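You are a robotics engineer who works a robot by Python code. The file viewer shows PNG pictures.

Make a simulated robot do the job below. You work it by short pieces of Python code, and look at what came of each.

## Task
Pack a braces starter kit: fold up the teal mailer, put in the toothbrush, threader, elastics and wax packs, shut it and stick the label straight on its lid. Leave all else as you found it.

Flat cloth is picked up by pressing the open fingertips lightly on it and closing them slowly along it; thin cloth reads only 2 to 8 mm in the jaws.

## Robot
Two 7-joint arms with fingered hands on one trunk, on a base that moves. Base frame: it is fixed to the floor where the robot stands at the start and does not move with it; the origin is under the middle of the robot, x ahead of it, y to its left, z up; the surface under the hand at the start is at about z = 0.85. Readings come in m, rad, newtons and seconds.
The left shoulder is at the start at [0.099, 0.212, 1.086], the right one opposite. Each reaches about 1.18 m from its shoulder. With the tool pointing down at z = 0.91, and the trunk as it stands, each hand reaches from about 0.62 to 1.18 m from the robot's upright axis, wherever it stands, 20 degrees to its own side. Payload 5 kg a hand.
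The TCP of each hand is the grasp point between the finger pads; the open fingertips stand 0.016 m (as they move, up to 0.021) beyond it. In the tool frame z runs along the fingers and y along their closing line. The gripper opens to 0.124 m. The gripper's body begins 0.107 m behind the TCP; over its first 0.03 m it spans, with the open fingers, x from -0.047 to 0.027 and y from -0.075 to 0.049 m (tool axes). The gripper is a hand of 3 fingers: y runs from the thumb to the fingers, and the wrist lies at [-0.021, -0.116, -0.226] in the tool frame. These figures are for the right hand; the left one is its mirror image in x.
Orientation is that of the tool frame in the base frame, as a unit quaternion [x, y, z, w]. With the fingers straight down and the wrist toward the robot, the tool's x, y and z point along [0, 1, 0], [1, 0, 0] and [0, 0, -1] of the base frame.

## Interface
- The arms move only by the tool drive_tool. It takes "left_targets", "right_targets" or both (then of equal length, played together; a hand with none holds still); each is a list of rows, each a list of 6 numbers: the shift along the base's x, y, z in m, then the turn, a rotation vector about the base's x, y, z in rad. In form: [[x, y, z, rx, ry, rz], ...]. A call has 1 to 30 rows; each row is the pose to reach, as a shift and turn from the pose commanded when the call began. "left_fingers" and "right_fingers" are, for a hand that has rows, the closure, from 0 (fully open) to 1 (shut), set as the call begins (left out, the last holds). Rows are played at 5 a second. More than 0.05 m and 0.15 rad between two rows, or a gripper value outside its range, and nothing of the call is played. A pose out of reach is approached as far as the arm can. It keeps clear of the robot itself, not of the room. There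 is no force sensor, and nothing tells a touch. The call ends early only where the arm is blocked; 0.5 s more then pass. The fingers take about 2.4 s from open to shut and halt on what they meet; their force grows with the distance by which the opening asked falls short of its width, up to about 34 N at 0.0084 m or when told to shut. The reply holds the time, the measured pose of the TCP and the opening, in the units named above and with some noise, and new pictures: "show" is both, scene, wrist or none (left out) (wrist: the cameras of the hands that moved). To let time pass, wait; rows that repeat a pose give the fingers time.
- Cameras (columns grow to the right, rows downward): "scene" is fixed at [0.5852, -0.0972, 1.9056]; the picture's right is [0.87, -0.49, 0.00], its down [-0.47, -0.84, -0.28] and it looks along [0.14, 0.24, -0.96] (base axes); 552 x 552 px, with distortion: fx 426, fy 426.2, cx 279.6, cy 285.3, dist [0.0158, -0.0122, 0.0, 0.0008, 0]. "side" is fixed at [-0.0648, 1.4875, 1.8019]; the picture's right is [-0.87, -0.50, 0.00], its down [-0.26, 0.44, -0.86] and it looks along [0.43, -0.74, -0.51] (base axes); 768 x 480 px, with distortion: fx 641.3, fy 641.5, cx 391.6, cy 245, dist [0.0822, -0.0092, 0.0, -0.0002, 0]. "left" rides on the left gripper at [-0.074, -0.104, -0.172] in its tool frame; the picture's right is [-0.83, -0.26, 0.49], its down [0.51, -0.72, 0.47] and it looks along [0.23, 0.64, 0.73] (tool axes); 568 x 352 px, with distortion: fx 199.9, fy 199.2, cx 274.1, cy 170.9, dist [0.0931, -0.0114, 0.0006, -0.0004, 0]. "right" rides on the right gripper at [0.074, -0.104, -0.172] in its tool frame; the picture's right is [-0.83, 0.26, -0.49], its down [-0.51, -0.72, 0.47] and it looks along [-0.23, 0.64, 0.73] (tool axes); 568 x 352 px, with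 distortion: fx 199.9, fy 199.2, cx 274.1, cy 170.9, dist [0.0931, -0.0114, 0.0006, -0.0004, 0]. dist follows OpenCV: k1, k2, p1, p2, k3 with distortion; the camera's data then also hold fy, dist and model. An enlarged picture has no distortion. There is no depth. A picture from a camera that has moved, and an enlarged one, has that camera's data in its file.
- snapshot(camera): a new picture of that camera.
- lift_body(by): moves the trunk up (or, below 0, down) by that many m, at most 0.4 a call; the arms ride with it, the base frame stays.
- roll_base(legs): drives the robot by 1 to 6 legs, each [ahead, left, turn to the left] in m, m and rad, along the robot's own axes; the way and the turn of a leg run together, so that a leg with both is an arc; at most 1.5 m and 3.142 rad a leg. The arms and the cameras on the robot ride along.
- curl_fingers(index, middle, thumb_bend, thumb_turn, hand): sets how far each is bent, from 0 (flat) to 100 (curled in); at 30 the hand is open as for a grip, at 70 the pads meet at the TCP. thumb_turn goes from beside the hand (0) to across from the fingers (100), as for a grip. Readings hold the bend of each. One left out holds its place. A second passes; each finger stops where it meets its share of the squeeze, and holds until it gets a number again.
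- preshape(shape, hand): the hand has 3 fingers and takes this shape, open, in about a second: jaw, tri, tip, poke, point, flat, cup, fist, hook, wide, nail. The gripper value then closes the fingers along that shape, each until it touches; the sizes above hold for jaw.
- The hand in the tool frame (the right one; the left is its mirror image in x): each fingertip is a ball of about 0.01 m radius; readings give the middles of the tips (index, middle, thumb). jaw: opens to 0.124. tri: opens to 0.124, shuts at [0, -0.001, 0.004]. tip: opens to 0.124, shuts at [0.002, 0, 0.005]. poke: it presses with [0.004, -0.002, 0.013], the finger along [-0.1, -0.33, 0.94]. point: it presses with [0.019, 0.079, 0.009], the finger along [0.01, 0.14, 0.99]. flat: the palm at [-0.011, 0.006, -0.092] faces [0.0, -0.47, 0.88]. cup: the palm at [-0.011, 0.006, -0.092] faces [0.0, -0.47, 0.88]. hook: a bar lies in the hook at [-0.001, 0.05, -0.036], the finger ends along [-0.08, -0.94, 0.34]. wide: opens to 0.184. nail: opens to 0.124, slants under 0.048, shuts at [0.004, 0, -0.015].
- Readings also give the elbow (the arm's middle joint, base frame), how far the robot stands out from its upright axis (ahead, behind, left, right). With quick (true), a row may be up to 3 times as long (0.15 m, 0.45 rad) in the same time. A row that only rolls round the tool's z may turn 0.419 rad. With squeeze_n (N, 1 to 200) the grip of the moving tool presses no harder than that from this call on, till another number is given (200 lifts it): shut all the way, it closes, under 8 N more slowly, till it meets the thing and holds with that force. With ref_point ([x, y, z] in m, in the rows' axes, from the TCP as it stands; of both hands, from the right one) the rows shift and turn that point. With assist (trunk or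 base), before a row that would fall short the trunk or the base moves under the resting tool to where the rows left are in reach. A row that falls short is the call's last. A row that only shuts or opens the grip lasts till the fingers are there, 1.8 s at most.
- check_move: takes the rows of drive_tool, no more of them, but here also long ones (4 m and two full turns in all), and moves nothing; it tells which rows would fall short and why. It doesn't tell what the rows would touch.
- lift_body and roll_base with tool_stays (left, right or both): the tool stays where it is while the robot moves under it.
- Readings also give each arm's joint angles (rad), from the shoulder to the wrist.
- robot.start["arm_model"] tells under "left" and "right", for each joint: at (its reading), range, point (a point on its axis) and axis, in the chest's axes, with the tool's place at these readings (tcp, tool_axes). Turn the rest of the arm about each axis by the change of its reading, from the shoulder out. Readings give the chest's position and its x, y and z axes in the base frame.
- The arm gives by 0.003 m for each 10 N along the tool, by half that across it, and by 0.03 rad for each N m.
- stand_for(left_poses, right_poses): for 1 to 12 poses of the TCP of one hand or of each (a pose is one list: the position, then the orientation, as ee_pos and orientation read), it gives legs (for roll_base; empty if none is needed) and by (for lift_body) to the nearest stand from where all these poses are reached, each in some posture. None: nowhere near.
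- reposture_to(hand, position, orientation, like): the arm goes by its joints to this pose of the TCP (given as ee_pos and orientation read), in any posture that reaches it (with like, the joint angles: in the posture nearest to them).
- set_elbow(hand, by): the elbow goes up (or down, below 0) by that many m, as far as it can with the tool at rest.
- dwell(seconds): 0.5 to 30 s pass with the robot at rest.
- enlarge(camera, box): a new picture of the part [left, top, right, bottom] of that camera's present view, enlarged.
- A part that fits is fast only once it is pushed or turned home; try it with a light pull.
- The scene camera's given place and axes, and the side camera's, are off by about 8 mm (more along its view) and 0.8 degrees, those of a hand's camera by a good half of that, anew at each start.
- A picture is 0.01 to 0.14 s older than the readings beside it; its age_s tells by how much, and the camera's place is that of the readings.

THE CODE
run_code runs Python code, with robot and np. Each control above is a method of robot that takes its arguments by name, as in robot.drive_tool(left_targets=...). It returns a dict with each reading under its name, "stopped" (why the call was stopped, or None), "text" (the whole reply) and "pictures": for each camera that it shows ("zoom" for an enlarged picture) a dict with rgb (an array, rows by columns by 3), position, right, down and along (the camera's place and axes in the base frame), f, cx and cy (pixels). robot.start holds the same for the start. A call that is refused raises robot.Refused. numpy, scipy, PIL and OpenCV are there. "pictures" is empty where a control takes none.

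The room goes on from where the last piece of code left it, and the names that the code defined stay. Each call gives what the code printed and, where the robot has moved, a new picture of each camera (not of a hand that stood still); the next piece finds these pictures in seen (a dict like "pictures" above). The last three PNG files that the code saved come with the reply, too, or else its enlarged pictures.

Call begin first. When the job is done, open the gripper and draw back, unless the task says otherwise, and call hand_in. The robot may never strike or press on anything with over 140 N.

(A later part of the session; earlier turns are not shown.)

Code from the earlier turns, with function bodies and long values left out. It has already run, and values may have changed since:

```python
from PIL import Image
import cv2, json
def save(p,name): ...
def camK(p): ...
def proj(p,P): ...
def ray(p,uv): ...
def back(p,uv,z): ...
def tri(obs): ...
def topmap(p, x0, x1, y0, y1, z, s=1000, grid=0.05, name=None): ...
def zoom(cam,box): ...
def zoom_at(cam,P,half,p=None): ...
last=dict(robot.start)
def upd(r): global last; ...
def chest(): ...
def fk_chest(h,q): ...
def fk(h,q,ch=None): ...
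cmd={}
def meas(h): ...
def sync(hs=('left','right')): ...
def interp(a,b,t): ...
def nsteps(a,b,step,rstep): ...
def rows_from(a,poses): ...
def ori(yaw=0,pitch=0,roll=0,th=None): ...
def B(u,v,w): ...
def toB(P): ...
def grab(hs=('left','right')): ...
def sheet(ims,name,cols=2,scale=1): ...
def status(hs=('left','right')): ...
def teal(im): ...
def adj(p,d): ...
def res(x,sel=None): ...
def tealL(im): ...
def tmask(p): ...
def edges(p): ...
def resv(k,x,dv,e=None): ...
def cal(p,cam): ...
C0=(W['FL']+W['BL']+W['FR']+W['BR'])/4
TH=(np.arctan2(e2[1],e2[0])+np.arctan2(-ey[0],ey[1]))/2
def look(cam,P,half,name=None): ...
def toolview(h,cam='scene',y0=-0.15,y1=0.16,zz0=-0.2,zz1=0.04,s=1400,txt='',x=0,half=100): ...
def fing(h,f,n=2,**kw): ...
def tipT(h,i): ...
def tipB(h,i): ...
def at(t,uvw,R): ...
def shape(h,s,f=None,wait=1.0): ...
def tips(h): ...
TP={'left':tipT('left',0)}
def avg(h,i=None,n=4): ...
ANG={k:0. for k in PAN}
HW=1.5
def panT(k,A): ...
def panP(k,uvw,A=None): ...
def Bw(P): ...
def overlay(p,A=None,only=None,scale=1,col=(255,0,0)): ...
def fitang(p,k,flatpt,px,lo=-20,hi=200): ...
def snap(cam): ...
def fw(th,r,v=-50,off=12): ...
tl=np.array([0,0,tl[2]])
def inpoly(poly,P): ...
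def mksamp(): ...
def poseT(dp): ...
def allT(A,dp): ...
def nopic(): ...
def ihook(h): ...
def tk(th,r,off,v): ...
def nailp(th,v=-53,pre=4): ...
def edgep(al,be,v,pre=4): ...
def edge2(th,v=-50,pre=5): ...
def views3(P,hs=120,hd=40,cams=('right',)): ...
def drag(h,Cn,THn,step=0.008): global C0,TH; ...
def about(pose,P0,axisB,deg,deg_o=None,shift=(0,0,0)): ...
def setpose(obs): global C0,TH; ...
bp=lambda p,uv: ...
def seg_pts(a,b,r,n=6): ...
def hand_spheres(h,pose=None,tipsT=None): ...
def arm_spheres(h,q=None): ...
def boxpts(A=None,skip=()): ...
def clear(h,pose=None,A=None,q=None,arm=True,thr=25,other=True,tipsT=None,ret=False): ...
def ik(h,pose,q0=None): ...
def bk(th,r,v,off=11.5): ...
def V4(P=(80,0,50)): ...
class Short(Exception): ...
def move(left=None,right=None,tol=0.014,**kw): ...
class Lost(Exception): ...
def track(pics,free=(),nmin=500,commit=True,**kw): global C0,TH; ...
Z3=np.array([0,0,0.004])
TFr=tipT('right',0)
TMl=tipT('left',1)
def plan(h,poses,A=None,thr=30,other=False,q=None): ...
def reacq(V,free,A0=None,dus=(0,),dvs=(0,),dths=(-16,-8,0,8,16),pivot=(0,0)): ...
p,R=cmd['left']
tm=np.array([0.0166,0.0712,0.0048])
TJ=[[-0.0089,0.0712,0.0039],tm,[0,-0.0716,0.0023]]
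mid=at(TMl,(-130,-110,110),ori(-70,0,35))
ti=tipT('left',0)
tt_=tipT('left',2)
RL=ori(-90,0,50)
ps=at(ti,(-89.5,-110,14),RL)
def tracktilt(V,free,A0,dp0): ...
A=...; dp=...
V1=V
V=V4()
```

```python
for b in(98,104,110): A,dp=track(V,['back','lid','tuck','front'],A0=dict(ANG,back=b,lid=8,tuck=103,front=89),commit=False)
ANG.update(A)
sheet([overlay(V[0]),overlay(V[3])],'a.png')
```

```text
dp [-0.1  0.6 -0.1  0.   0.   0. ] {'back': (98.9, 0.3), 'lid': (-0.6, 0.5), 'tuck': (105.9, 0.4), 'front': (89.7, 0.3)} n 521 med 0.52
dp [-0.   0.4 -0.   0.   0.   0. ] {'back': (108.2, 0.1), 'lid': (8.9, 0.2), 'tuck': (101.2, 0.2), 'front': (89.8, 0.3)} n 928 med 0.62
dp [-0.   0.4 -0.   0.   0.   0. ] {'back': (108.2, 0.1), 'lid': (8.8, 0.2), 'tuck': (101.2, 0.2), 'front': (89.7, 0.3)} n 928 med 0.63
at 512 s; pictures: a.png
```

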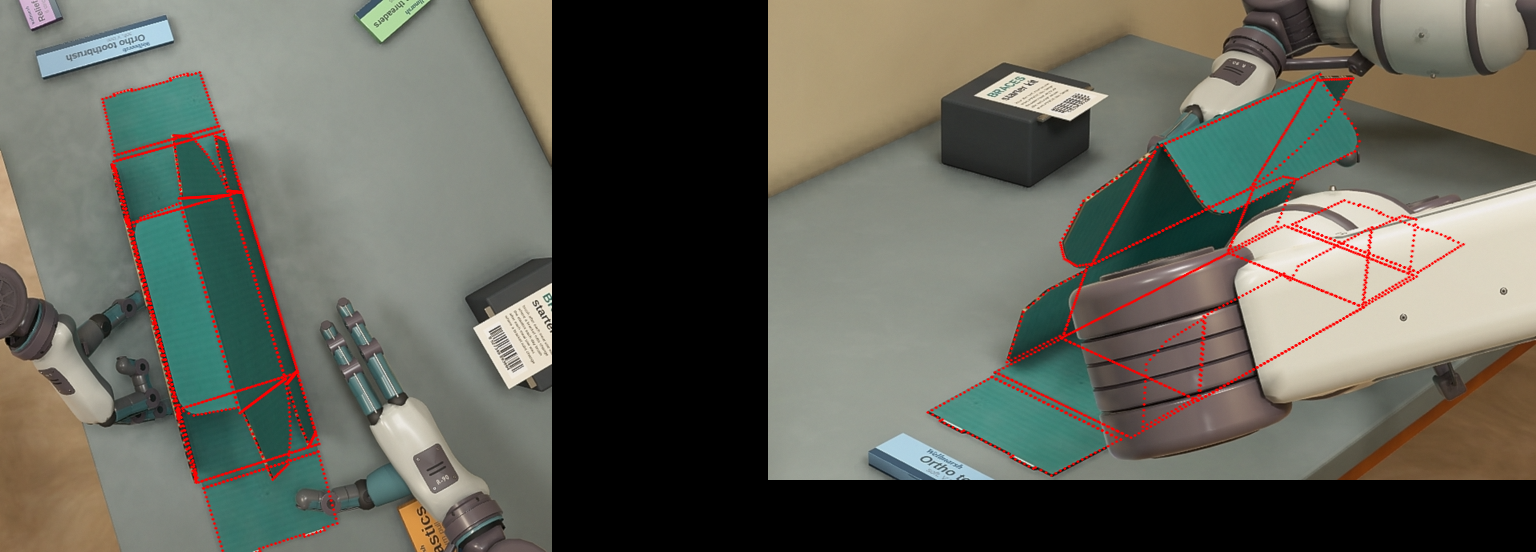

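```python
p,R=cmd['left']; r=move(left=[at(ti,(-135,-100,70),RL),at(ti,(-160,20,150),ori(-80,0,20)),at(ti,(-110,170,200),ori(-80,10,0))],step=0.025)
shape('left','poke',wait=2); TP['left']=tipT('left',0); print(last['left_fingertips'],last['left_bend'])
RL=ori(-90,20); TMr=tipT('right',1)
WL=[at(TP['left'],P,RL) for P in[(-35,170,130),(-35,120,60),(-35,103,30),(-35,103,7)]]; plan('left',WL,thr=20)
def lidin(b,l,rl=110,v=-85,off=11.5): return panP('lid',[161.3+rl,v,HW+off],dict(ANG,back=b,lid=l))
print(lidin(108,9,off=22))
WR=[at(TMr,P,ori(y,p_)) for P,y,p_ in[((130,-215,70),90,24),((90,-250,150),80,24),((-20,-230,170),72,25),(lidin(108,9,105,-150,24),72,27),(lidin(108,9,105,-85,20),72,27)]]; plan('right',WR,thr=20)
nopic()
```

```text
L B [-123.7  239.8  193.2] err [-1.1  0.5  2.2] rot [-0.002 -0.002  0.001] gap 0.1148 q [ 2.14  1.29 -1.83  1.92  2.29 -0.96 -1.1 ] elbow [-518.  603.  444.]
[[-0.0046, 0.0018, 0.0036], [0.0136, -0.0046, -0.0569], [-0.0093, -0.0047, -0.0505]] [70.0, 93.0, 100.0, 100.0]
0 [ 1.91  1.02 -1.71  1.6   2.54 -1.02 -1.46] 0.0 left clear: middle-dustL:11
1 [ 1.82  0.94 -1.73  1.59  2.52 -0.9  -1.49] 0.0 left clear: palm-dustL:-4 middle-dustL:10 index-tuck:11 palm-tuck:11 middle-lid:13 palm-lid:13
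2 [ 1.78  0.9  -1.74  1.58  2.52 -0.86 -1.52] 0.0 left clear: palm-dustL:7 wrist-dustL:14 palm-lid:15 index-base:18 index-table:19
3 [ 1.74  0.89 -1.73  1.55  2.52 -0.85 -1.55] 0.0 left clear: index-base:-5 index-table:-4 index-sideL:5 palm-dustL:17 wrist-dustL:18
[-16.8895 -85.     168.4606]
0 [ 1.44  0.78 -1.13  0.97  2.33 -1.31 -1.64] 0.0 right clear: 
1 [ 1.39  1.06 -1.1   1.4   2.36 -1.07 -1.4 ] 0.0 right clear: 
2 [ 1.27  1.35 -1.14  1.88  2.39 -0.69 -1.28] 0.0 right clear: 
3 [ 1.31  1.24 -1.2   1.93  2.27 -0.56 -1.15] 0.0 right clear: middle-dustR:13
4 [ 1.4   1.15 -1.29  1.97  2.09 -0.48 -0.95] 0.0 right clear: index-tuck:-1 middle-lid:9 middle-dustR:13 middle-tuck:19
at 521 s; pictures: scene, left, side, n.png
```

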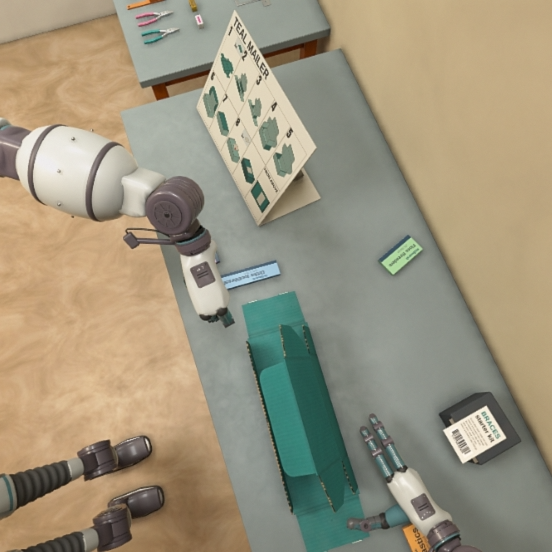

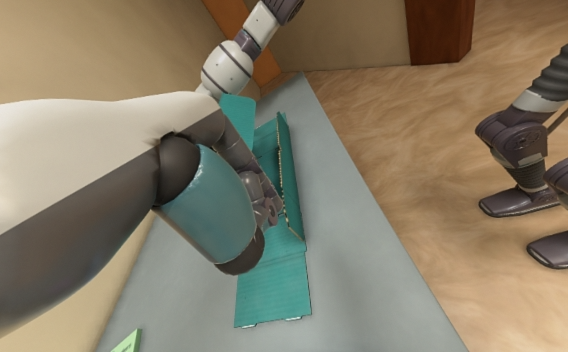

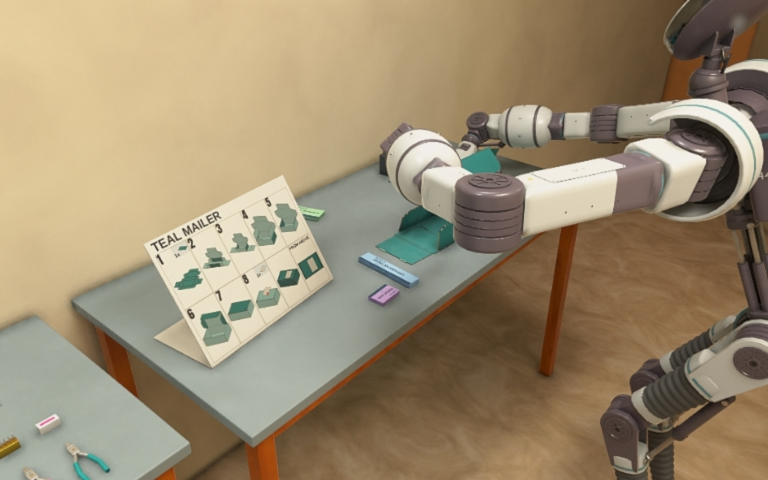

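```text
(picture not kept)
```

```python
shape('left','jaw',0.35,wait=0.5); RL=ori(-90,0,10)
WL=[at(tl,P,RL) for P in[(-38,230,130),(-36,200,50),(-36,140,30),(-36,135,8)]]; plan('left',WL,thr=20)
WR=[at(TMr,P,ori(y,p_)) for P,y,p_ in[((150,-200,70),92,24),((100,-250,150),80,24),((-15,-230,150),72,25),(lidin(108,9,92,-150,22),72,27),(lidin(108,9,92,-85,19),72,27)]]; plan('right',WR[3:],thr=20)
r=move(left=WL[:3],step=0.02); r=move(left=WL[3],step=0.008,hold=1); tips('left')
r=move(right=WR[:4],step=0.025); r=move(right=WR[4],step=0.012,hold=1); clear('right',thr=20)
V=V4(); track(V,['back','lid','tuck','front']); nopic()
```

```text
0 [ 2.1   1.09 -1.86  1.77  2.13 -0.93 -1.25] 0.0 left clear: 
1 [ 2.    1.03 -1.9   1.76  2.09 -0.8  -1.26] 0.0 left clear: index-efL:18
2 [ 1.99  0.94 -1.93  1.78  2.02 -0.7  -1.15] 0.0 left clear: index-front:12 palm-tuck:14 index-base:15 thumb-sideL:15 index-table:17 thumb-table:17 thumb-topL:18 thumb-efL:19 index-efL:20 middle-base:20
3 [ 1.96  0.92 -1.94  1.77  2.01 -0.67 -1.16] 0.0 left clear: index-base:-7 thumb-sideL:-6 index-table:-5 thumb-table:-5 middle-base:-2 middle-table:-1 thumb-topL:5 index-front:8 thumb-inL:13 palm-front:14 thumb-efL:14 wrist-dustL:15 palm-efL:17 index-efL:19
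0 [ 1.35  1.23 -1.25  1.9   2.3  -0.56 -1.2 ] 0.0 right clear: middle-dustR:11
1 [ 1.43  1.14 -1.34  1.94  2.14 -0.47 -1.01] 0.0 right clear: middle-lid:8 index-tuck:12 middle-dustR:12
L B [-36.9 140.   35.2] err [-0.1  0.   0.8] rot [-0.003  0.003  0.004] gap 0.0804 q [ 2.02  0.94 -1.96  1.79  2.04 -0.69 -1.16] elbow [-371.  524.  419.]
L B [-35.3 133.9  18.3] err [ 1.5 -1.1  5.9] rot [-0.013  0.001  0.003] gap 0.0795 q [ 1.99  0.92 -1.96  1.77  2.05 -0.66 -1.18] elbow [-363.  522.  412.]
left tips [[-42.2, 85.4, 12.8], [-19.6, 83.8, 16.6], [-34.3, 184.8, 14.2]] bend [45.0, 44.0, 44.0, 99.0]
R B [ -55.4 -247.1   72. ] err [ 0.2 -1.1 -0. ] rot [-0.004  0.004 -0.   ] gap 0.1683 q [ 1.27  1.22 -1.15  1.91  2.24 -0.58 -1.15] elbow [-445. -708.  303.]
R B [ -54.4 -179.3   71.3] err [-1.5  1.7 -2.1] rot [-0.005  0.002  0.002] gap 0.1683 q [ 1.34  1.13 -1.24  1.94  2.06 -0.5  -0.95] elbow [-408. -688.  295.]
right clear: middle-lid:10 index-tuck:13 middle-dustR:15
dp [ 0.5 -0.6  0.1  0.   0.   0. ] {'back': (107.7, 0.1), 'lid': (9.0, 0.2), 'tuck': (104.2, 0.2), 'front': (88.9, 0.1)} n 1076 med 0.4
at 537 s; pictures: scene, right, left, side, n.png
```

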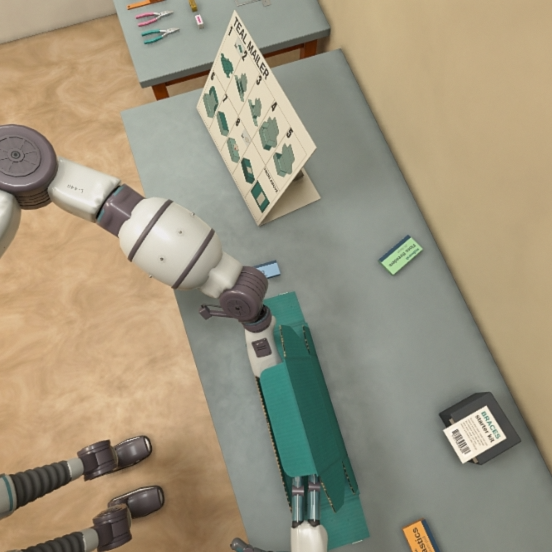

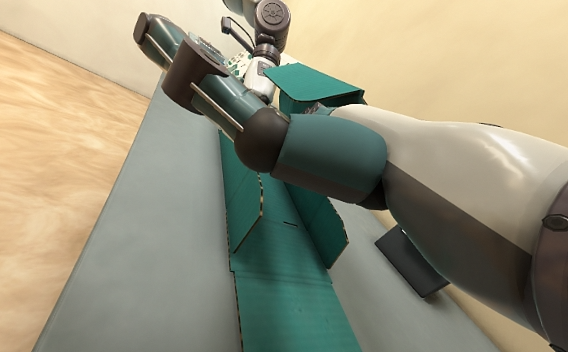

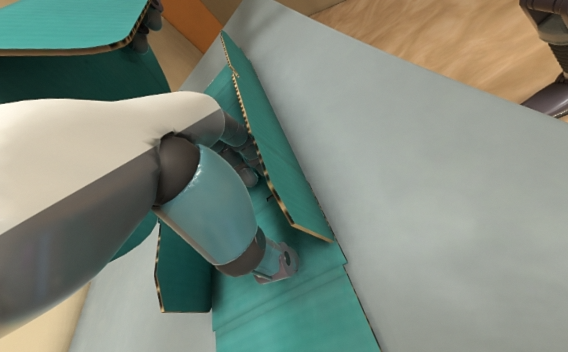

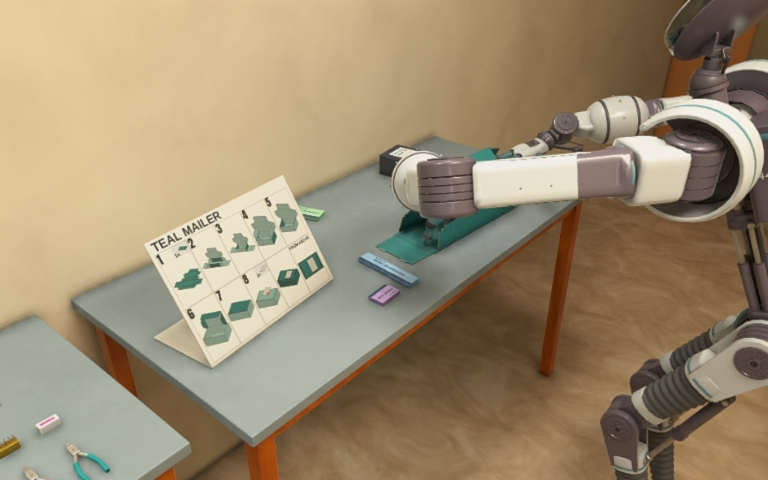

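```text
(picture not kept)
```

```python
def lb(b,rl=100): return 9-(108-b)*0.5
def pushback(bs,rl=100):
    return move(right=[at(TMr,lidin(b,lb(b),rl),ori(72,27)) for b in bs],step=0.012,hold=1,quiet=True)
pushback([106,100,93,86,80,76])
V=V4(); track(V,['back','lid','tuck'],A0=dict(ANG,back=78,lid=lb(78)),rng=(20,12,8,5,3,2))
pushback([82,90,98,105])
V=V4(); reacq(V,['back','lid','tuck'],dict(ANG,back=98,lid=4),dths=(0,))
Image.fromarray(overlay(V[0])).save('a.png')
```

```text
dp [ 0.1  0.2 -0.   0.   0.   0. ] {'back': (69.6, 0.2), 'lid': (6.4, 0.3), 'tuck': (105.3, 0.1)} n 1098 med 0.47
dp [ 0.4 -1.8  0.2  0.   0.   0. ] {'back': (87.3, 0.1), 'lid': (6.3, 0.3), 'tuck': (104.2, 0.2)} n 1091 med 0.46
at 544 s; pictures: scene, right, side, a.png
```

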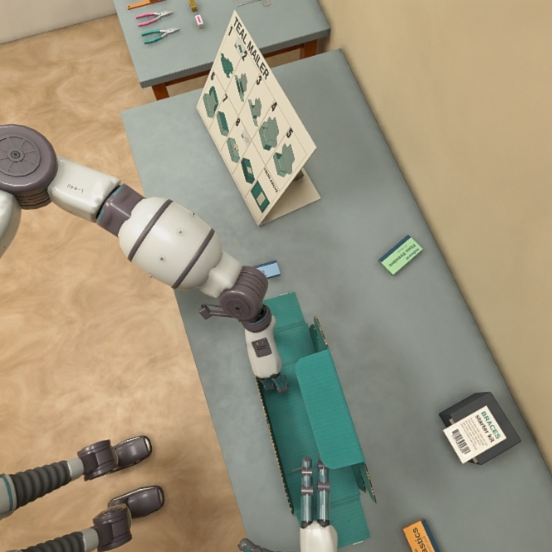

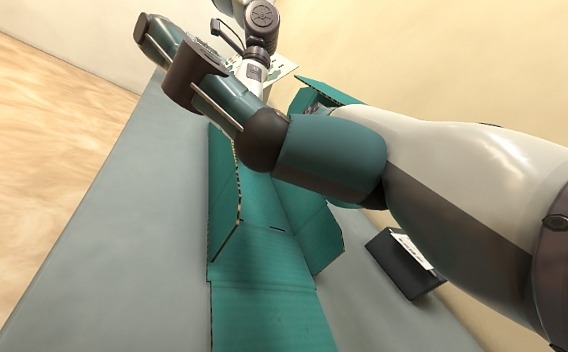

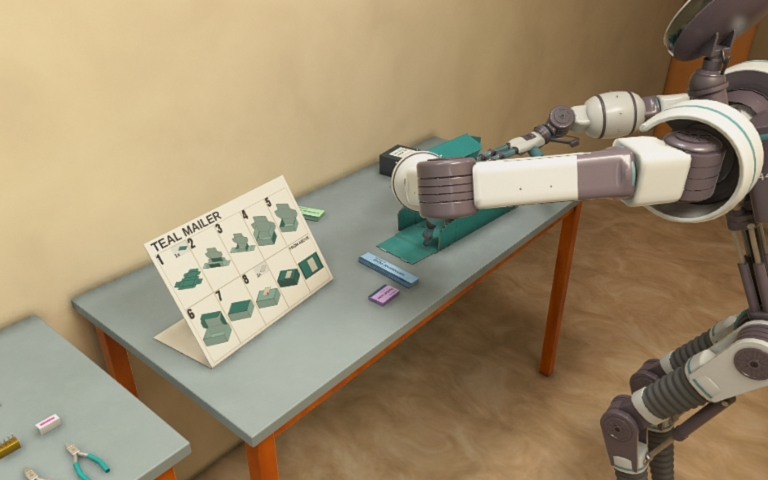

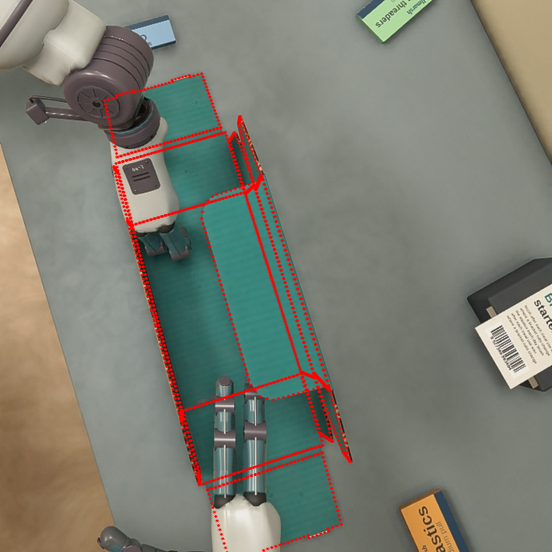

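```python
r=move(right=[at(TMr,(0,-200,180),ori(75,25)),at(TMr,(-60,-250,170),ori(75,15))],step=0.025,quiet=True)
upd(robot.curl_fingers(middle=100,hand='right')); upd(robot.dwell(seconds=2)); print(last['right_fingertips']); TFr=tipT('right',0)
RL=ori(-90,0,10)
WL=[at(tl,P,RL) for P in[(-34,135,32),(-30,15,32),(-30,15,8)]]; plan('left',WL[1:],thr=20)
r=move(left=WL[:2],step=0.02,quiet=True); r=move(left=WL[2],step=0.008,hold=1); tips('left')
V=V4(); track(V,['back','lid','tuck','front'])
def earp(k,a,r=57,w=17,off=11.5):
    s=1 if k[-1]=='L' else -1; u=-78.3-(w-1.5) if k[1]=='f' else 78.3+(w-1.5)
    return panP(k,[u,s*(116+r),HW-off],dict(ANG,**{k:a}))
for a in(0,45,90,130):
    ps=at(TFr,earp('efR',a),ori(85,3)); print(np.round(earp('efR',a)),end=' '); plan('right',[ps],dict(ANG,efR=a),thr=20,other=True)
nopic()
```

```text
[[0.0157, 0.1194, -0.0299], [-0.0142, -0.0259, -0.035], [0.1273, -0.0097, -0.0968]]
0 [ 2.06  0.72 -2.02  1.8   1.92 -0.56 -0.88] 0.0 left clear: wrist-tuck:2 thumb-base:17 index-base:18 thumb-table:18 index-front:19 index-table:19
1 [ 2.03  0.71 -2.03  1.78  1.91 -0.53 -0.89] 0.0 left clear: thumb-base:-7 index-base:-6 thumb-table:-6 index-table:-5 middle-base:-2 middle-table:-1 drum-tuck:9 wrist-tuck:9 index-front:15 palm-front:18
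L B [-30.9  15.5  18.7] err [-0.1  0.5  6.3] rot [-0.011  0.    -0.002] gap 0.0791 q [ 2.03  0.72 -2.01  1.78  1.92 -0.54 -0.9 ] elbow [-292.  455.  424.]
left tips [[-37.8, -33.3, 12.3], [-15.4, -34.6, 17.4], [-29.9, 66.8, 14.1]] bend [44.0, 44.0, 44.0, 99.0]
dp [-0.4 -0.6 -0.1  0.   0.   0. ] {'back': (87.1, 0.2), 'lid': (6.9, 0.3), 'tuck': (104.1, 0.2), 'front': (88.7, 0.1)} n 1107 med 0.49
[ -90. -173.   17.] 0 [ 1.36  1.14 -1.26  1.84  1.84 -0.91 -1.  ] 0.0 right clear: index-efR:1 index-table:6 index-sideR:9
[ -46. -164.   18.] 0 [ 1.41  1.07 -1.27  1.72  1.86 -0.95 -1.02] 0.0 right clear: index-efR:1 index-sideR:6 index-table:7
[ -22. -128.   18.] 0 [ 1.45  0.98 -1.3   1.67  1.83 -0.95 -0.98] 0.0 right clear: index-efR:1 index-sideR:6 index-table:7 index-base:8
[-28. -88.  18.] 0 [ 1.46  0.94 -1.32  1.7   1.77 -0.92 -0.89] 0.0 right clear: index-efR:1 index-base:6 index-table:7
at 553 s; pictures: scene, right, left, side, n.png
```

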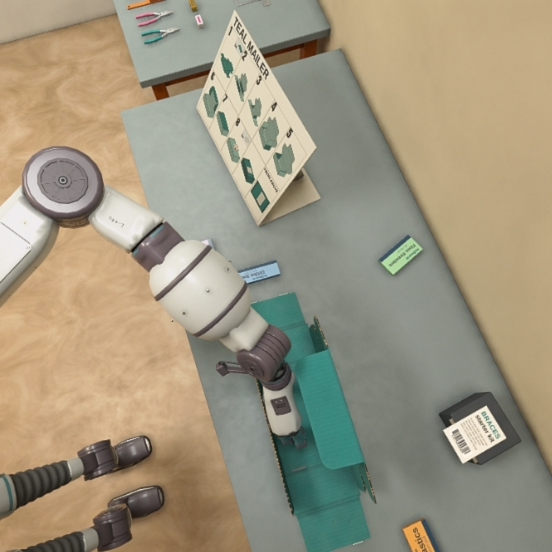

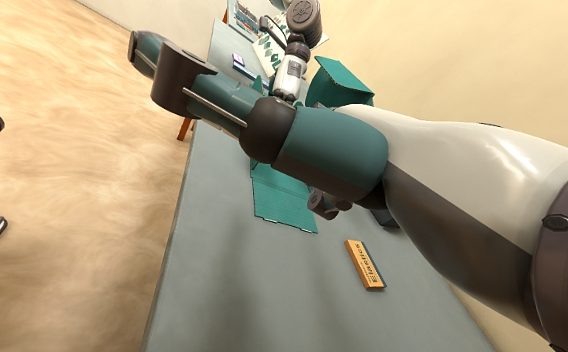

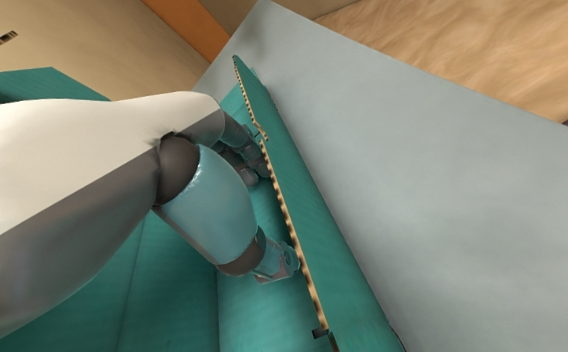

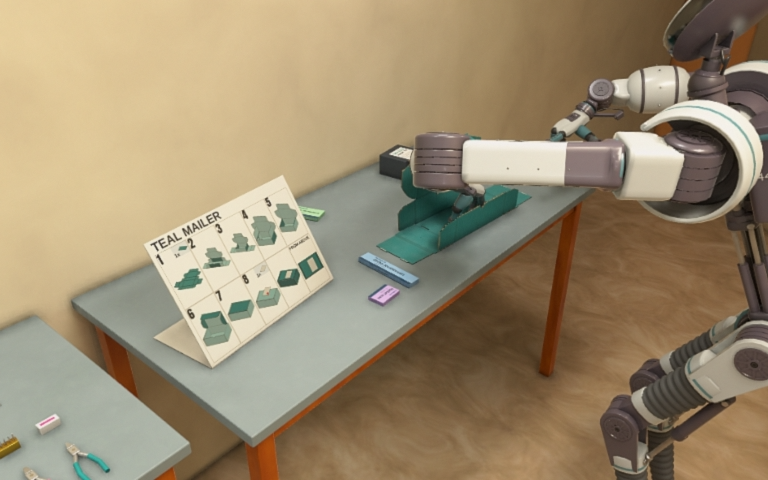

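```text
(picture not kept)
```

```python
print(last['right_fingertips'],last['right_bend']); TFr=tipT('right',0)
RE=ori(85,-6)
r=move(right=[at(TFr,(-110,-185,120),RE),at(TFr,(-105,-175,30),RE),at(TFr,earp('efR',-8),RE)],step=0.02,hold=1); clear('right',thr=20); tips('right')
assert tipB('right',1)[2]>30
r=move(right=[at(TFr,earp('efR',a),RE) for a in(0,15,30,45,60)],step=0.008,hold=1,quiet=True); print(np.round(tipB('right',0),1))
V=V4(); track(V,['efR','front'],A0=dict(ANG,efR=55),rng=(15,10,6,4,2))
r=move(right=[at(TFr,earp('efR',a),RE) for a in(75,90,105,120,132)],step=0.008,hold=1,quiet=True); print(np.round(tipB('right',0),1))
V1=[look('scene',B(0,-100,50),70),snap('left'),snap('right')]; track(V1,['efR','front'],A0=dict(ANG,efR=126),rng=(15,10,6,4,2),commit=False)
r=move(right=[at(TFr,earp('efR',a),RE) for a in(115,100,85,70)]+[at(TFr,(-30,-190,60),RE)],step=0.012,hold=1,quiet=True)
V=[look('scene',B(0,-100,50),70),snap('left'),snap('right')]; track(V,['efR','front'],A0=dict(ANG,efR=90),rng=(15,10,6,4,2),nmin=300)
sheet([V1[0],overlay(V[0])],'a.png')
```

```text
[[0.0157, 0.1194, -0.0299], [-0.0139, -0.0095, -0.0692], [0.1287, -0.0157, -0.0906]] [0.0, 100.0, 34.0, 2.0]
R B [ -94.8 -292.7   -1.6] err [-1.9  0.9 -0.9] rot [-0.007 -0.002  0.001] gap 0.1706 q [ 1.4   1.12 -1.26  1.9   1.64 -1.03 -0.79] elbow [-404. -682.  301.]
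right clear: index-table:4 index-efR:11 index-sideR:15
right tips [[-100.0, -169.8, 14.8], [-81.4, -295.7, 68.3], [-223.0, -287.9, 90.7]] bend [0.0, 100.0, 34.0, 2.0]
[ -37.8 -150.3   19.1]
dp [-0.   0.2 -0.   0.   0.   0. ] {'efR': (58.5, 0.3), 'front': (85.5, 0.1)} n 1030 med 0.4
[-28.3 -75.1  29.7]
dp [ 0.6 -1.  -0.1  0.   0.   0. ] {'efR': (127.1, 0.5), 'front': (89.4, 0.4)} n 283 med 0.67
dp [-2.3 -3.7 -6.4  0.   0.   0. ] {'efR': (85.5, 0.6), 'front': (76.2, 0.2)} n 233 med 1.14
Traceback (most recent call last):
  File "code67", line 10, in <module>
    V=[look('scene',B(0,-100,50),70),snap('left'),snap('right')]; track(V,['efR','front'],A0=dict(ANG,efR=90),rng=(15,10,6,4,2),nmin=300)
                                                                  ~~~~~^^^^^^^^^^^^^^^^^^^^^^^^^^^^^^^^^^^^^^^^^^^^^^^^^^^^^^^^^^^^^^^^^^
  File "code52", line 10, in track
    if n<nmin or med>0.8: raise Lost(s)
                          ^^^^^^^^^^^^^
Lost: dp [-2.3 -3.7 -6.4  0.   0.   0. ] {'efR': (85.5, 0.6), 'front': (76.2, 0.2)} n 233 med 1.14
at 567 s; pictures: scene, right, side, 813_zoom.png, 816_zoom.png, 821_zoom.png
```

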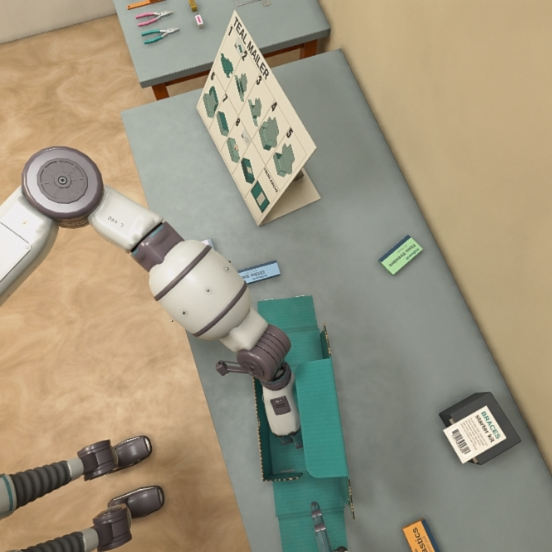

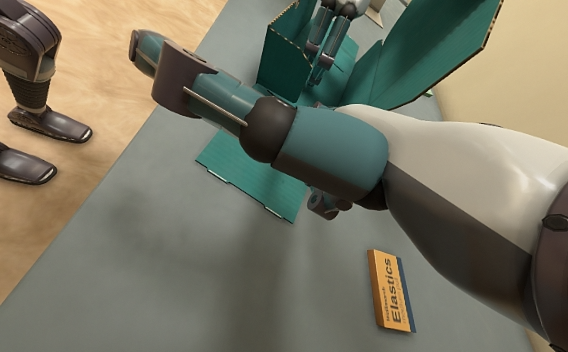

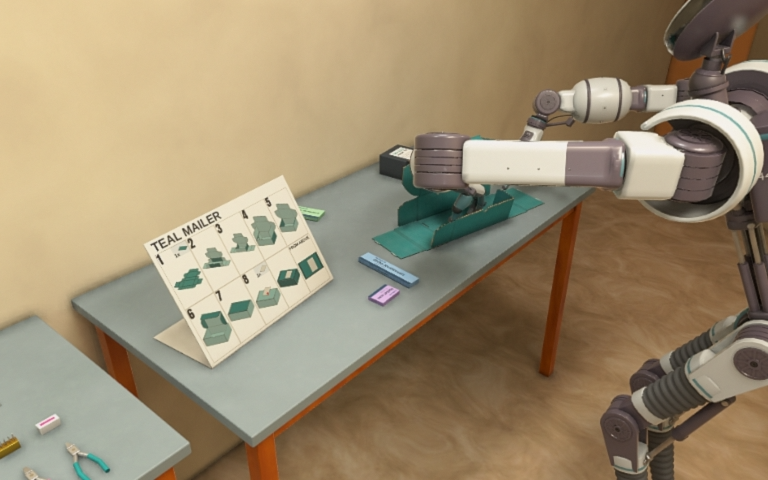

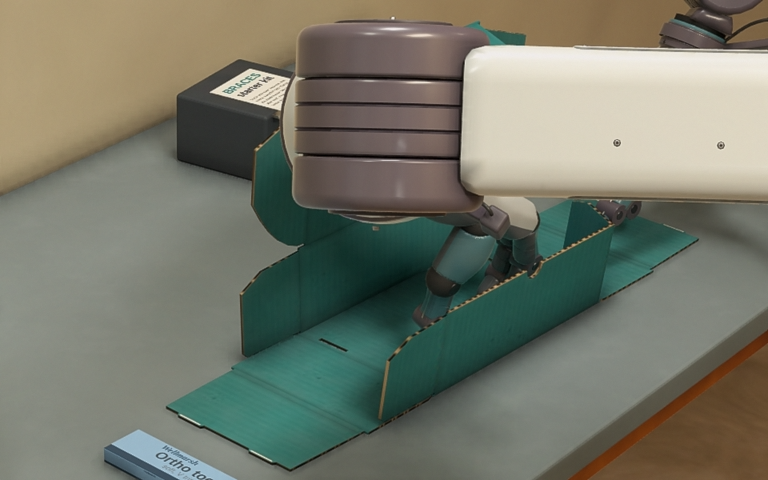

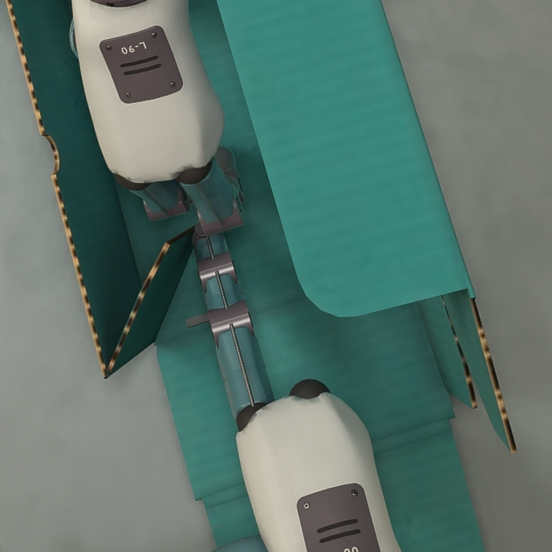

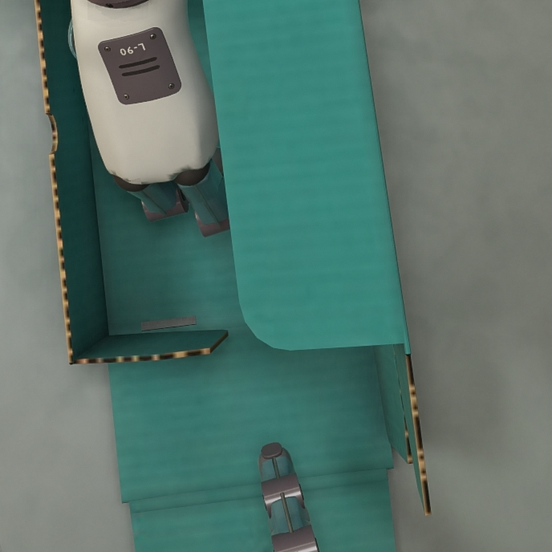

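```python
z=V1[0]
for nm,px,w in[('hinge top',(106,377),78),('top chamfer',(167,243),76),('bottom hinge',(158,343),4),('tip?',(197,228),64),('tip?',(197,228),6)]:
    print(nm,w,np.round(toB(back(z,[px],0.851+w/1000)[0]),1))
im=overlay(z,dict(ANG,efR=127,front=89),['efR','front','base'],scale=2)
uv=proj(z,B(-28.3,-75.1,29.7))*2; cv2.circle(im,(int(uv[0]),int(uv[1])),5,(255,255,0),-1)
pl=V1[1]; im2=overlay(pl,dict(ANG,efR=127,front=89),['efR'],scale=3)[150:750,550:1150]
sheet([im[300:900,100:700],im2],'a.png')
V=V4(); reacq(V,['back','lid','tuck','front','efR'],dict(ANG,efR=86,front=88),dths=(-16,-10),pivot=(-30,50)); print(C0,np.degrees(TH)); tips('left')
```

```text
hinge top 78 [-104.5 -118.7   78. ]
top chamfer 76 [-54.2 -63.4  76. ]
bottom hinge 4 [ -74.8 -120.5    4. ]
tip? 64 [-36.  -61.5  64. ]
tip? 6 [-35.2 -66.6   6. ]
dp [-7.4 -5.7 -9.5  0.   0.   0. ] {'back': (89.3, 0.1), 'lid': (7.1, 0.3), 'tuck': (100.9, 0.2), 'front': (78.0, 0.1), 'efR': (87.0, 0.3)} n 1088 med 0.4
[ 0.6263 -0.1383  0.851 ] -23.340888304983146
left tips [[-25.9, -34.0, 12.3], [-2.7, -31.0, 16.9], [-33.7, 66.0, 14.4]] bend [45.0, 44.0, 45.0, 99.0]
at 567 s; pictures: a.png
```

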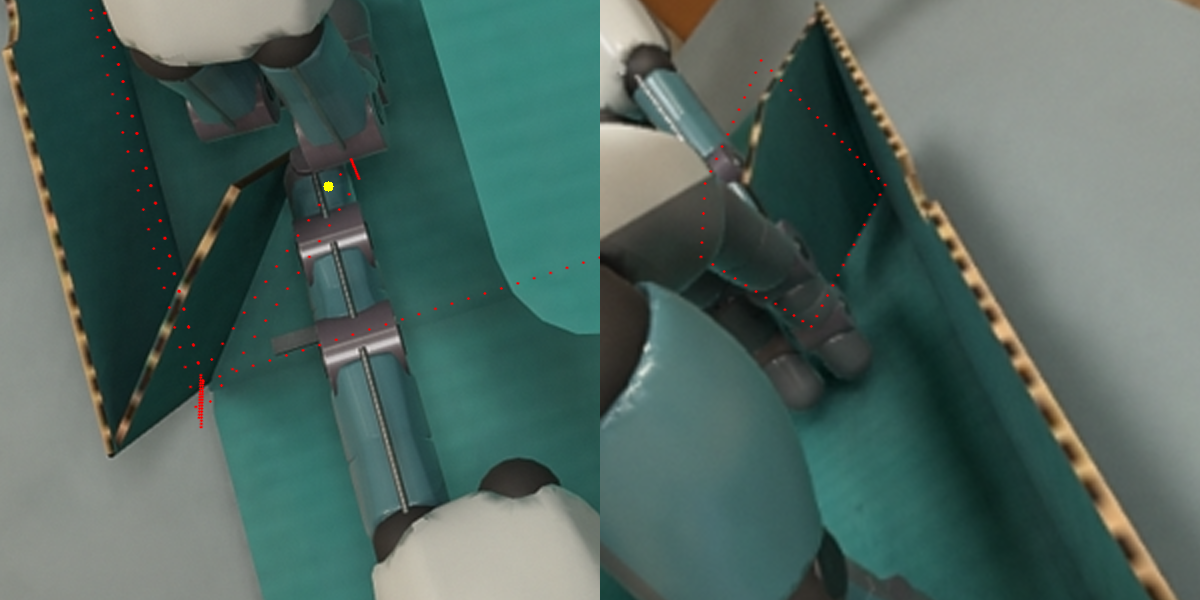

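```python
def fold_ear(h,k,T,yaw,amax=122,hold=2.0):
    s=1 if h=='left' else -1; RE=ori(-s*yaw,-6); mv=lambda w,**kw: move(**{h:w},**kw)
    P0=earp(k,-10); A0=dict(ANG)
    Wp=[at(T,P0+[0,s*70,90],RE),at(T,P0+[0,s*15,15],RE),at(T,P0,RE)]
    plan(h,Wp[1:]+[at(T,earp(k,a),RE) for a in(40,amax)],[ANG,ANG,dict(ANG,**{k:40}),dict(ANG,**{k:amax})],thr=15,other=True)
    mv(Wp,step=0.02,hold=1,quiet=True)
    mv([at(T,earp(k,a,w=16),RE) for a in list(range(0,amax,15))+[amax]],step=0.008,hold=1,quiet=True); print('far',np.round(tipB(h,0),1),np.round(earp(k,amax,w=16),1))
    z=look('scene',B(0,s*100,50),70); upd(robot.dwell(seconds=hold))
    Pe=earp(k,amax,w=16)
    mv([at(T,Pe+[0,s*20,6],RE),at(T,Pe+[0,s*55,20],RE),at(T,Pe+[0,s*100,60],RE)],step=0.012,hold=1,quiet=True)
    return z
r=move(right=[at(TFr,(-20,-250,110),ori(85,-6))],step=0.02,quiet=True)
z=fold_ear('right','ebR',TFr,95,126)
V=V4(); reacq(V,['back','lid','tuck','front','efR','ebR'],dict(ANG,ebR=86),dths=(-5,0,5),pivot=(-30,50)); print(C0,np.degrees(TH))
sheet([z,overlay(V[0])],'a.png')
```

```text
0 [ 1.52  0.9  -1.22  1.41  1.77 -1.21 -1.07] 0.0 right clear: index-ebR:10
1 [ 1.51  0.87 -1.23  1.4   1.75 -1.19 -1.06] 0.0 right clear: index-table:6 index-ebR:10
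2 [ 1.48  0.95 -1.24  1.57  1.73 -1.14 -0.97] 0.0 right clear: index-ebR:1 index-sideR:5 index-table:6
3 [ 1.5   0.87 -1.27  1.63  1.64 -1.11 -0.81] 0.0 right clear: index-ebR:1 palm-dustR:2 index-base:5 index-table:7 middle-dustR:12
far [ 31.2 -94.2  11.8] [ 25.6 -91.8  16.7]
dp [-0.1 -0.1 -0.   0.   0.   0. ] {'back': (88.2, 0.2), 'lid': (8.3, 0.3), 'tuck': (100.6, 0.2), 'front': (78.1, 0.1), 'efR': (87.2, 0.3), 'ebR': (96.4, 0.3)} n 1111 med 0.49
[ 0.6262 -0.1384  0.851 ] -23.36387932325569
at 581 s; pictures: scene, right, side, a.png
```

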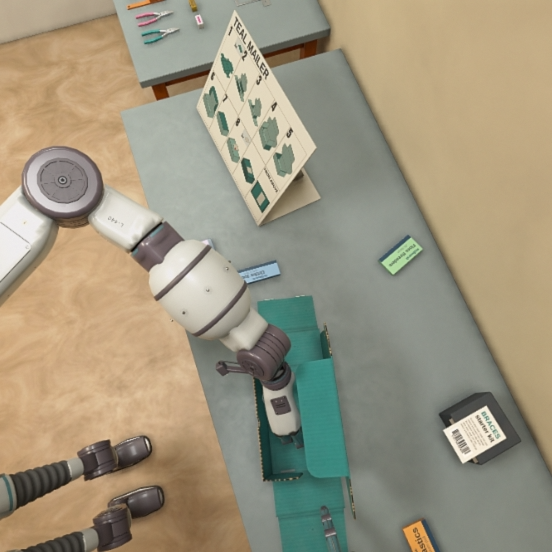

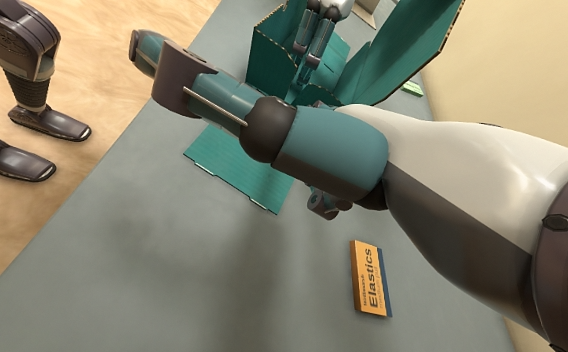

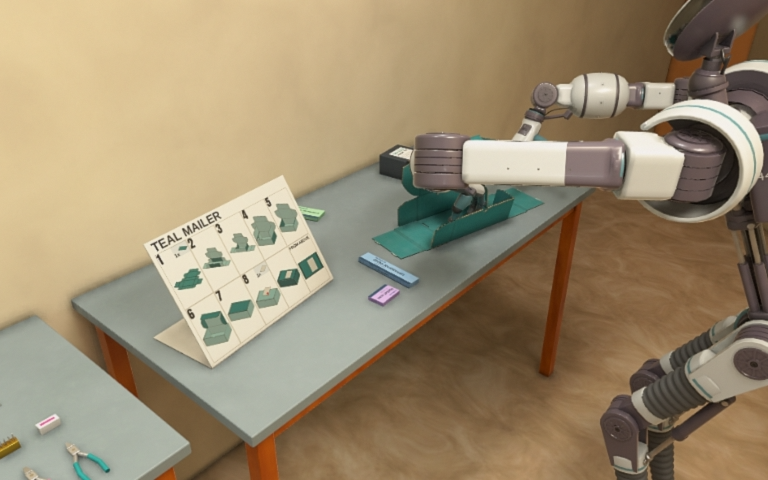

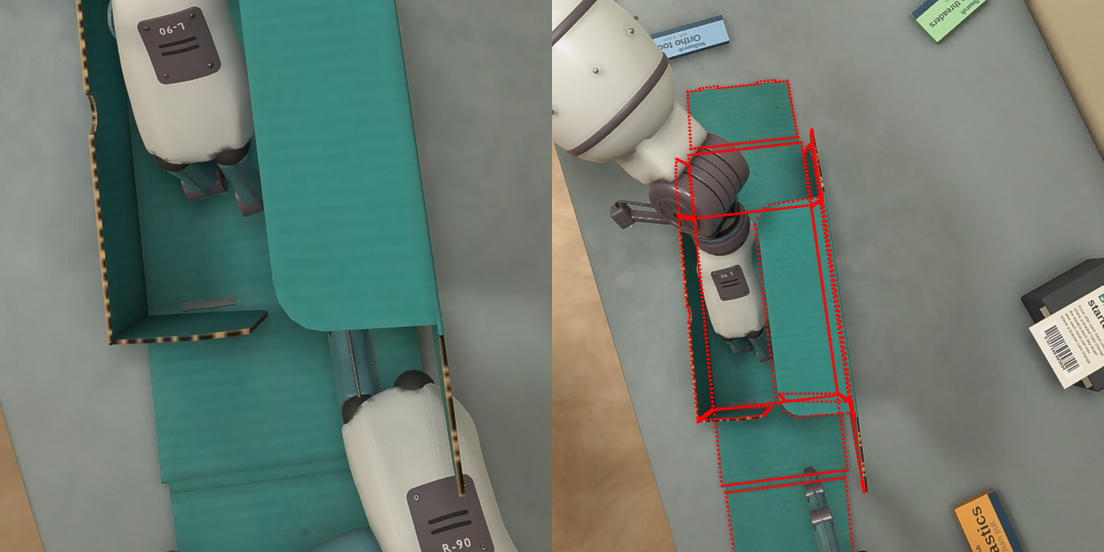

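```python
RE=ori(80,5)
r=move(right=[at(TFr,(-60,-230,130),ori(85,0)),at(TFr,(-135,-150,100),RE),at(TFr,fw(66,68,-90),RE)],step=0.02,quiet=True); clear('right',thr=20)
r=move(right=[at(TFr,fw(a,68,-90),RE) for a in(78,88,97)],step=0.006,hold=1,quiet=True); tips('right'); upd(robot.dwell(seconds=4))
r=move(right=[at(TFr,fw(70,68,-90),RE),at(TFr,(-150,-150,150),ori(60,0))],step=0.015,quiet=True)
V=V4(); track(V,['back','lid','front','efR','ebR'],A0=dict(ANG,front=85))
p,R=cmd['left']; r=move(left=[(p+[0,0,0.02],R),at(tl,(-40,20,70),ori(-90,0,15)),at(tl,(-70,120,130),ori(-90,0,15)),at(tl,(-120,260,170),ori(-80,0,0))],step=0.02,quiet=True)
upd(robot.preshape(shape='jaw',hand='left')); upd(robot.curl_fingers(index=0,middle=100,thumb_bend=45,thumb_turn=0,hand='left'))
shape('right','jaw',0.55,wait=1)
V=V4(); track(V,['back','lid','front','efR','ebR'])
def grip_front(h='right',v=-30,w=45):
    RR=ori(0,0); G=np.array(fw(ANG['front'],w,v,0))
    Wp=[at(Z3,G+[-10,0,110],RR),at(Z3,G+[-5,0,50],RR),at(Z3,G,RR)]; plan(h,Wp,thr=12,other=True)
    move(**{h:Wp},step=0.02,hold=1,quiet=True); fing(h,1.0,8,squeeze_n=25); print('gap',last[h+'_finger_gap'])
def release_front(h='right'):
    fing(h,0.55,5,squeeze_n=200); p,R=cmd[h]; move(**{h:[(p+[0,0,0.05],R),(p+R.apply([0,-0.03,-0.12]),R)]},step=0.02,quiet=True)
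grip_front()
V=V4(); track(V,['front'])
Cs=C0.copy(); Ts=TH
for f in(0.5,1):
    drag('right',Cs[:2]+(np.array([0.59,-0.17])-Cs[:2])*f,Ts+(np.radians(-10.3)-Ts)*f,step=0.012)
    V=V4(); track(V,['front','back'],rng=(20,12,8,5,3,2)); print(C0,np.degrees(TH))
release_front(); nopic()
```

```text
right clear: index-front:16 index-efR:18
right tips [[-84.5, -91.0, 67.6], [-77.0, -224.5, 96.4], [-218.7, -208.9, 117.0]] bend [0.0, 100.0, 34.0, 2.0]
TEXT: ['right hand out of reach, approached as far as the arm can: row 13 (row 13: joint 4 at its end (1 is at the shoulder); short by 0.011 m and 0.035 rad)']
dp [-0.2  0.   0.   0.   0.   0. ] {'back': (87.5, 0.2), 'lid': (10.7, 0.2), 'front': (89.8, 0.1), 'efR': (86.0, 0.3), 'ebR': (96.2, 0.3)} n 1123 med 0.48
dp [ 0.3 -0.6  0.1  0.   0.   0. ] {'back': (86.2, 0.2), 'lid': (11.2, 0.2), 'front': (89.9, 0.2), 'efR': (87.4, 0.3), 'ebR': (96.2, 4.5)} n 1080 med 0.6
0 [ 1.57  0.49 -1.24  2.19  0.65 -1.97  1.58] 0.0 right clear: 
1 [ 1.51  0.51 -1.31  2.15  0.56 -1.88  1.59] 0.0 right clear: 
2 [ 1.46  0.52 -1.36  2.11  0.49 -1.8   1.59] 0.0 right clear: 
gap 0.0
dp [0.5 5.3 4.4 0.  0.  0. ] {'front': (90.5, 0.1)} n 951 med 0.51
R B [-75.8 -24.5  41.3] err [ 5.6  4.6 -9.2] rot [ 0.006 -0.005  0.028] gap 0.0 q [ 1.52  0.62 -1.45  2.17  0.52 -1.67  1.57] elbow [-223. -484.  243.]
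dp [-1.8 -0.8  0.7  0.   0.   0. ] {'front': (91.5, 0.1), 'back': (86.3, 0.0)} n 892 med 0.54
[ 0.6074 -0.1525  0.851 ] -13.91144857380803
R B [-72.6 -23.7  42.1] err [ 7.3  3.7 -8.4] rot [ 0.    -0.007  0.025] gap 0.0 q [ 1.53  0.7  -1.46  2.22  0.52 -1.61  1.52] elbow [-258. -476.  254.]
dp [ 1.4 -0.1  0.4  0.   0.   0. ] {'front': (92.1, 0.1), 'back': (86.3, 0.0)} n 822 med 0.48
[ 0.5914 -0.1704  0.851 ] -9.934996434014105
at 623 s; pictures: scene, right, left, side, n.png
```

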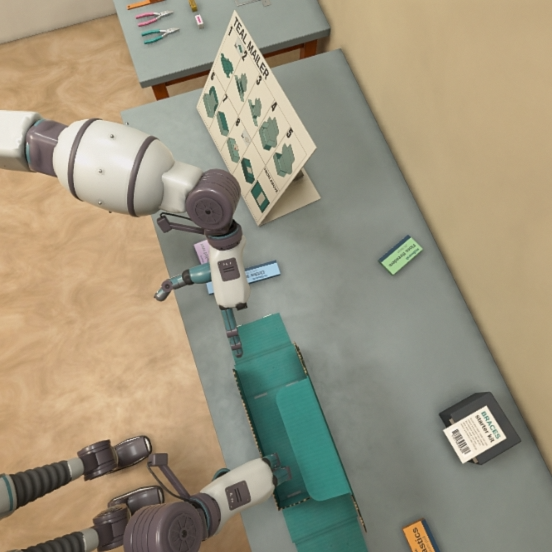

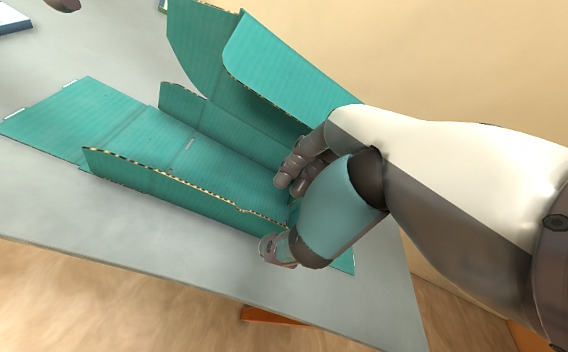

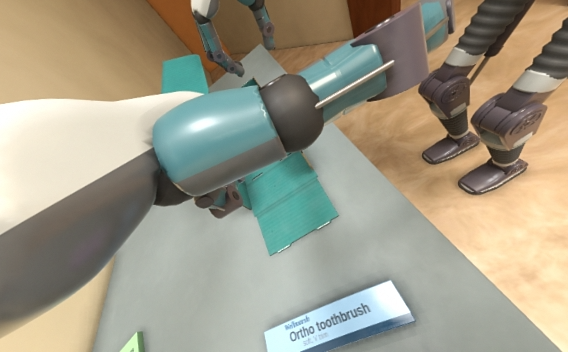

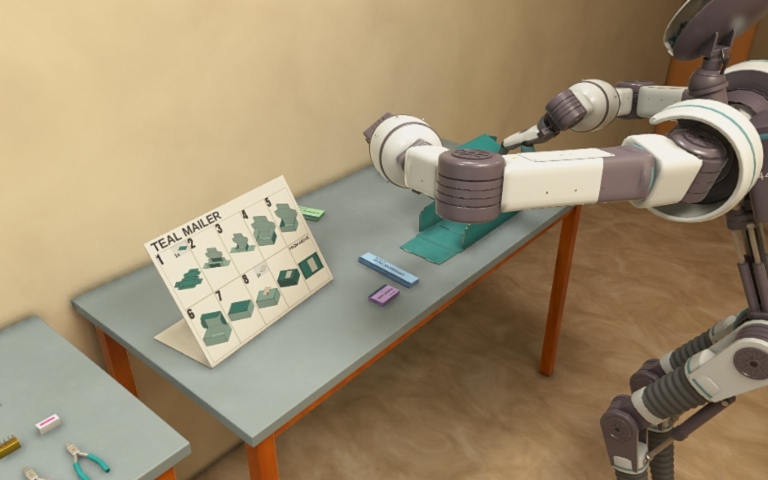

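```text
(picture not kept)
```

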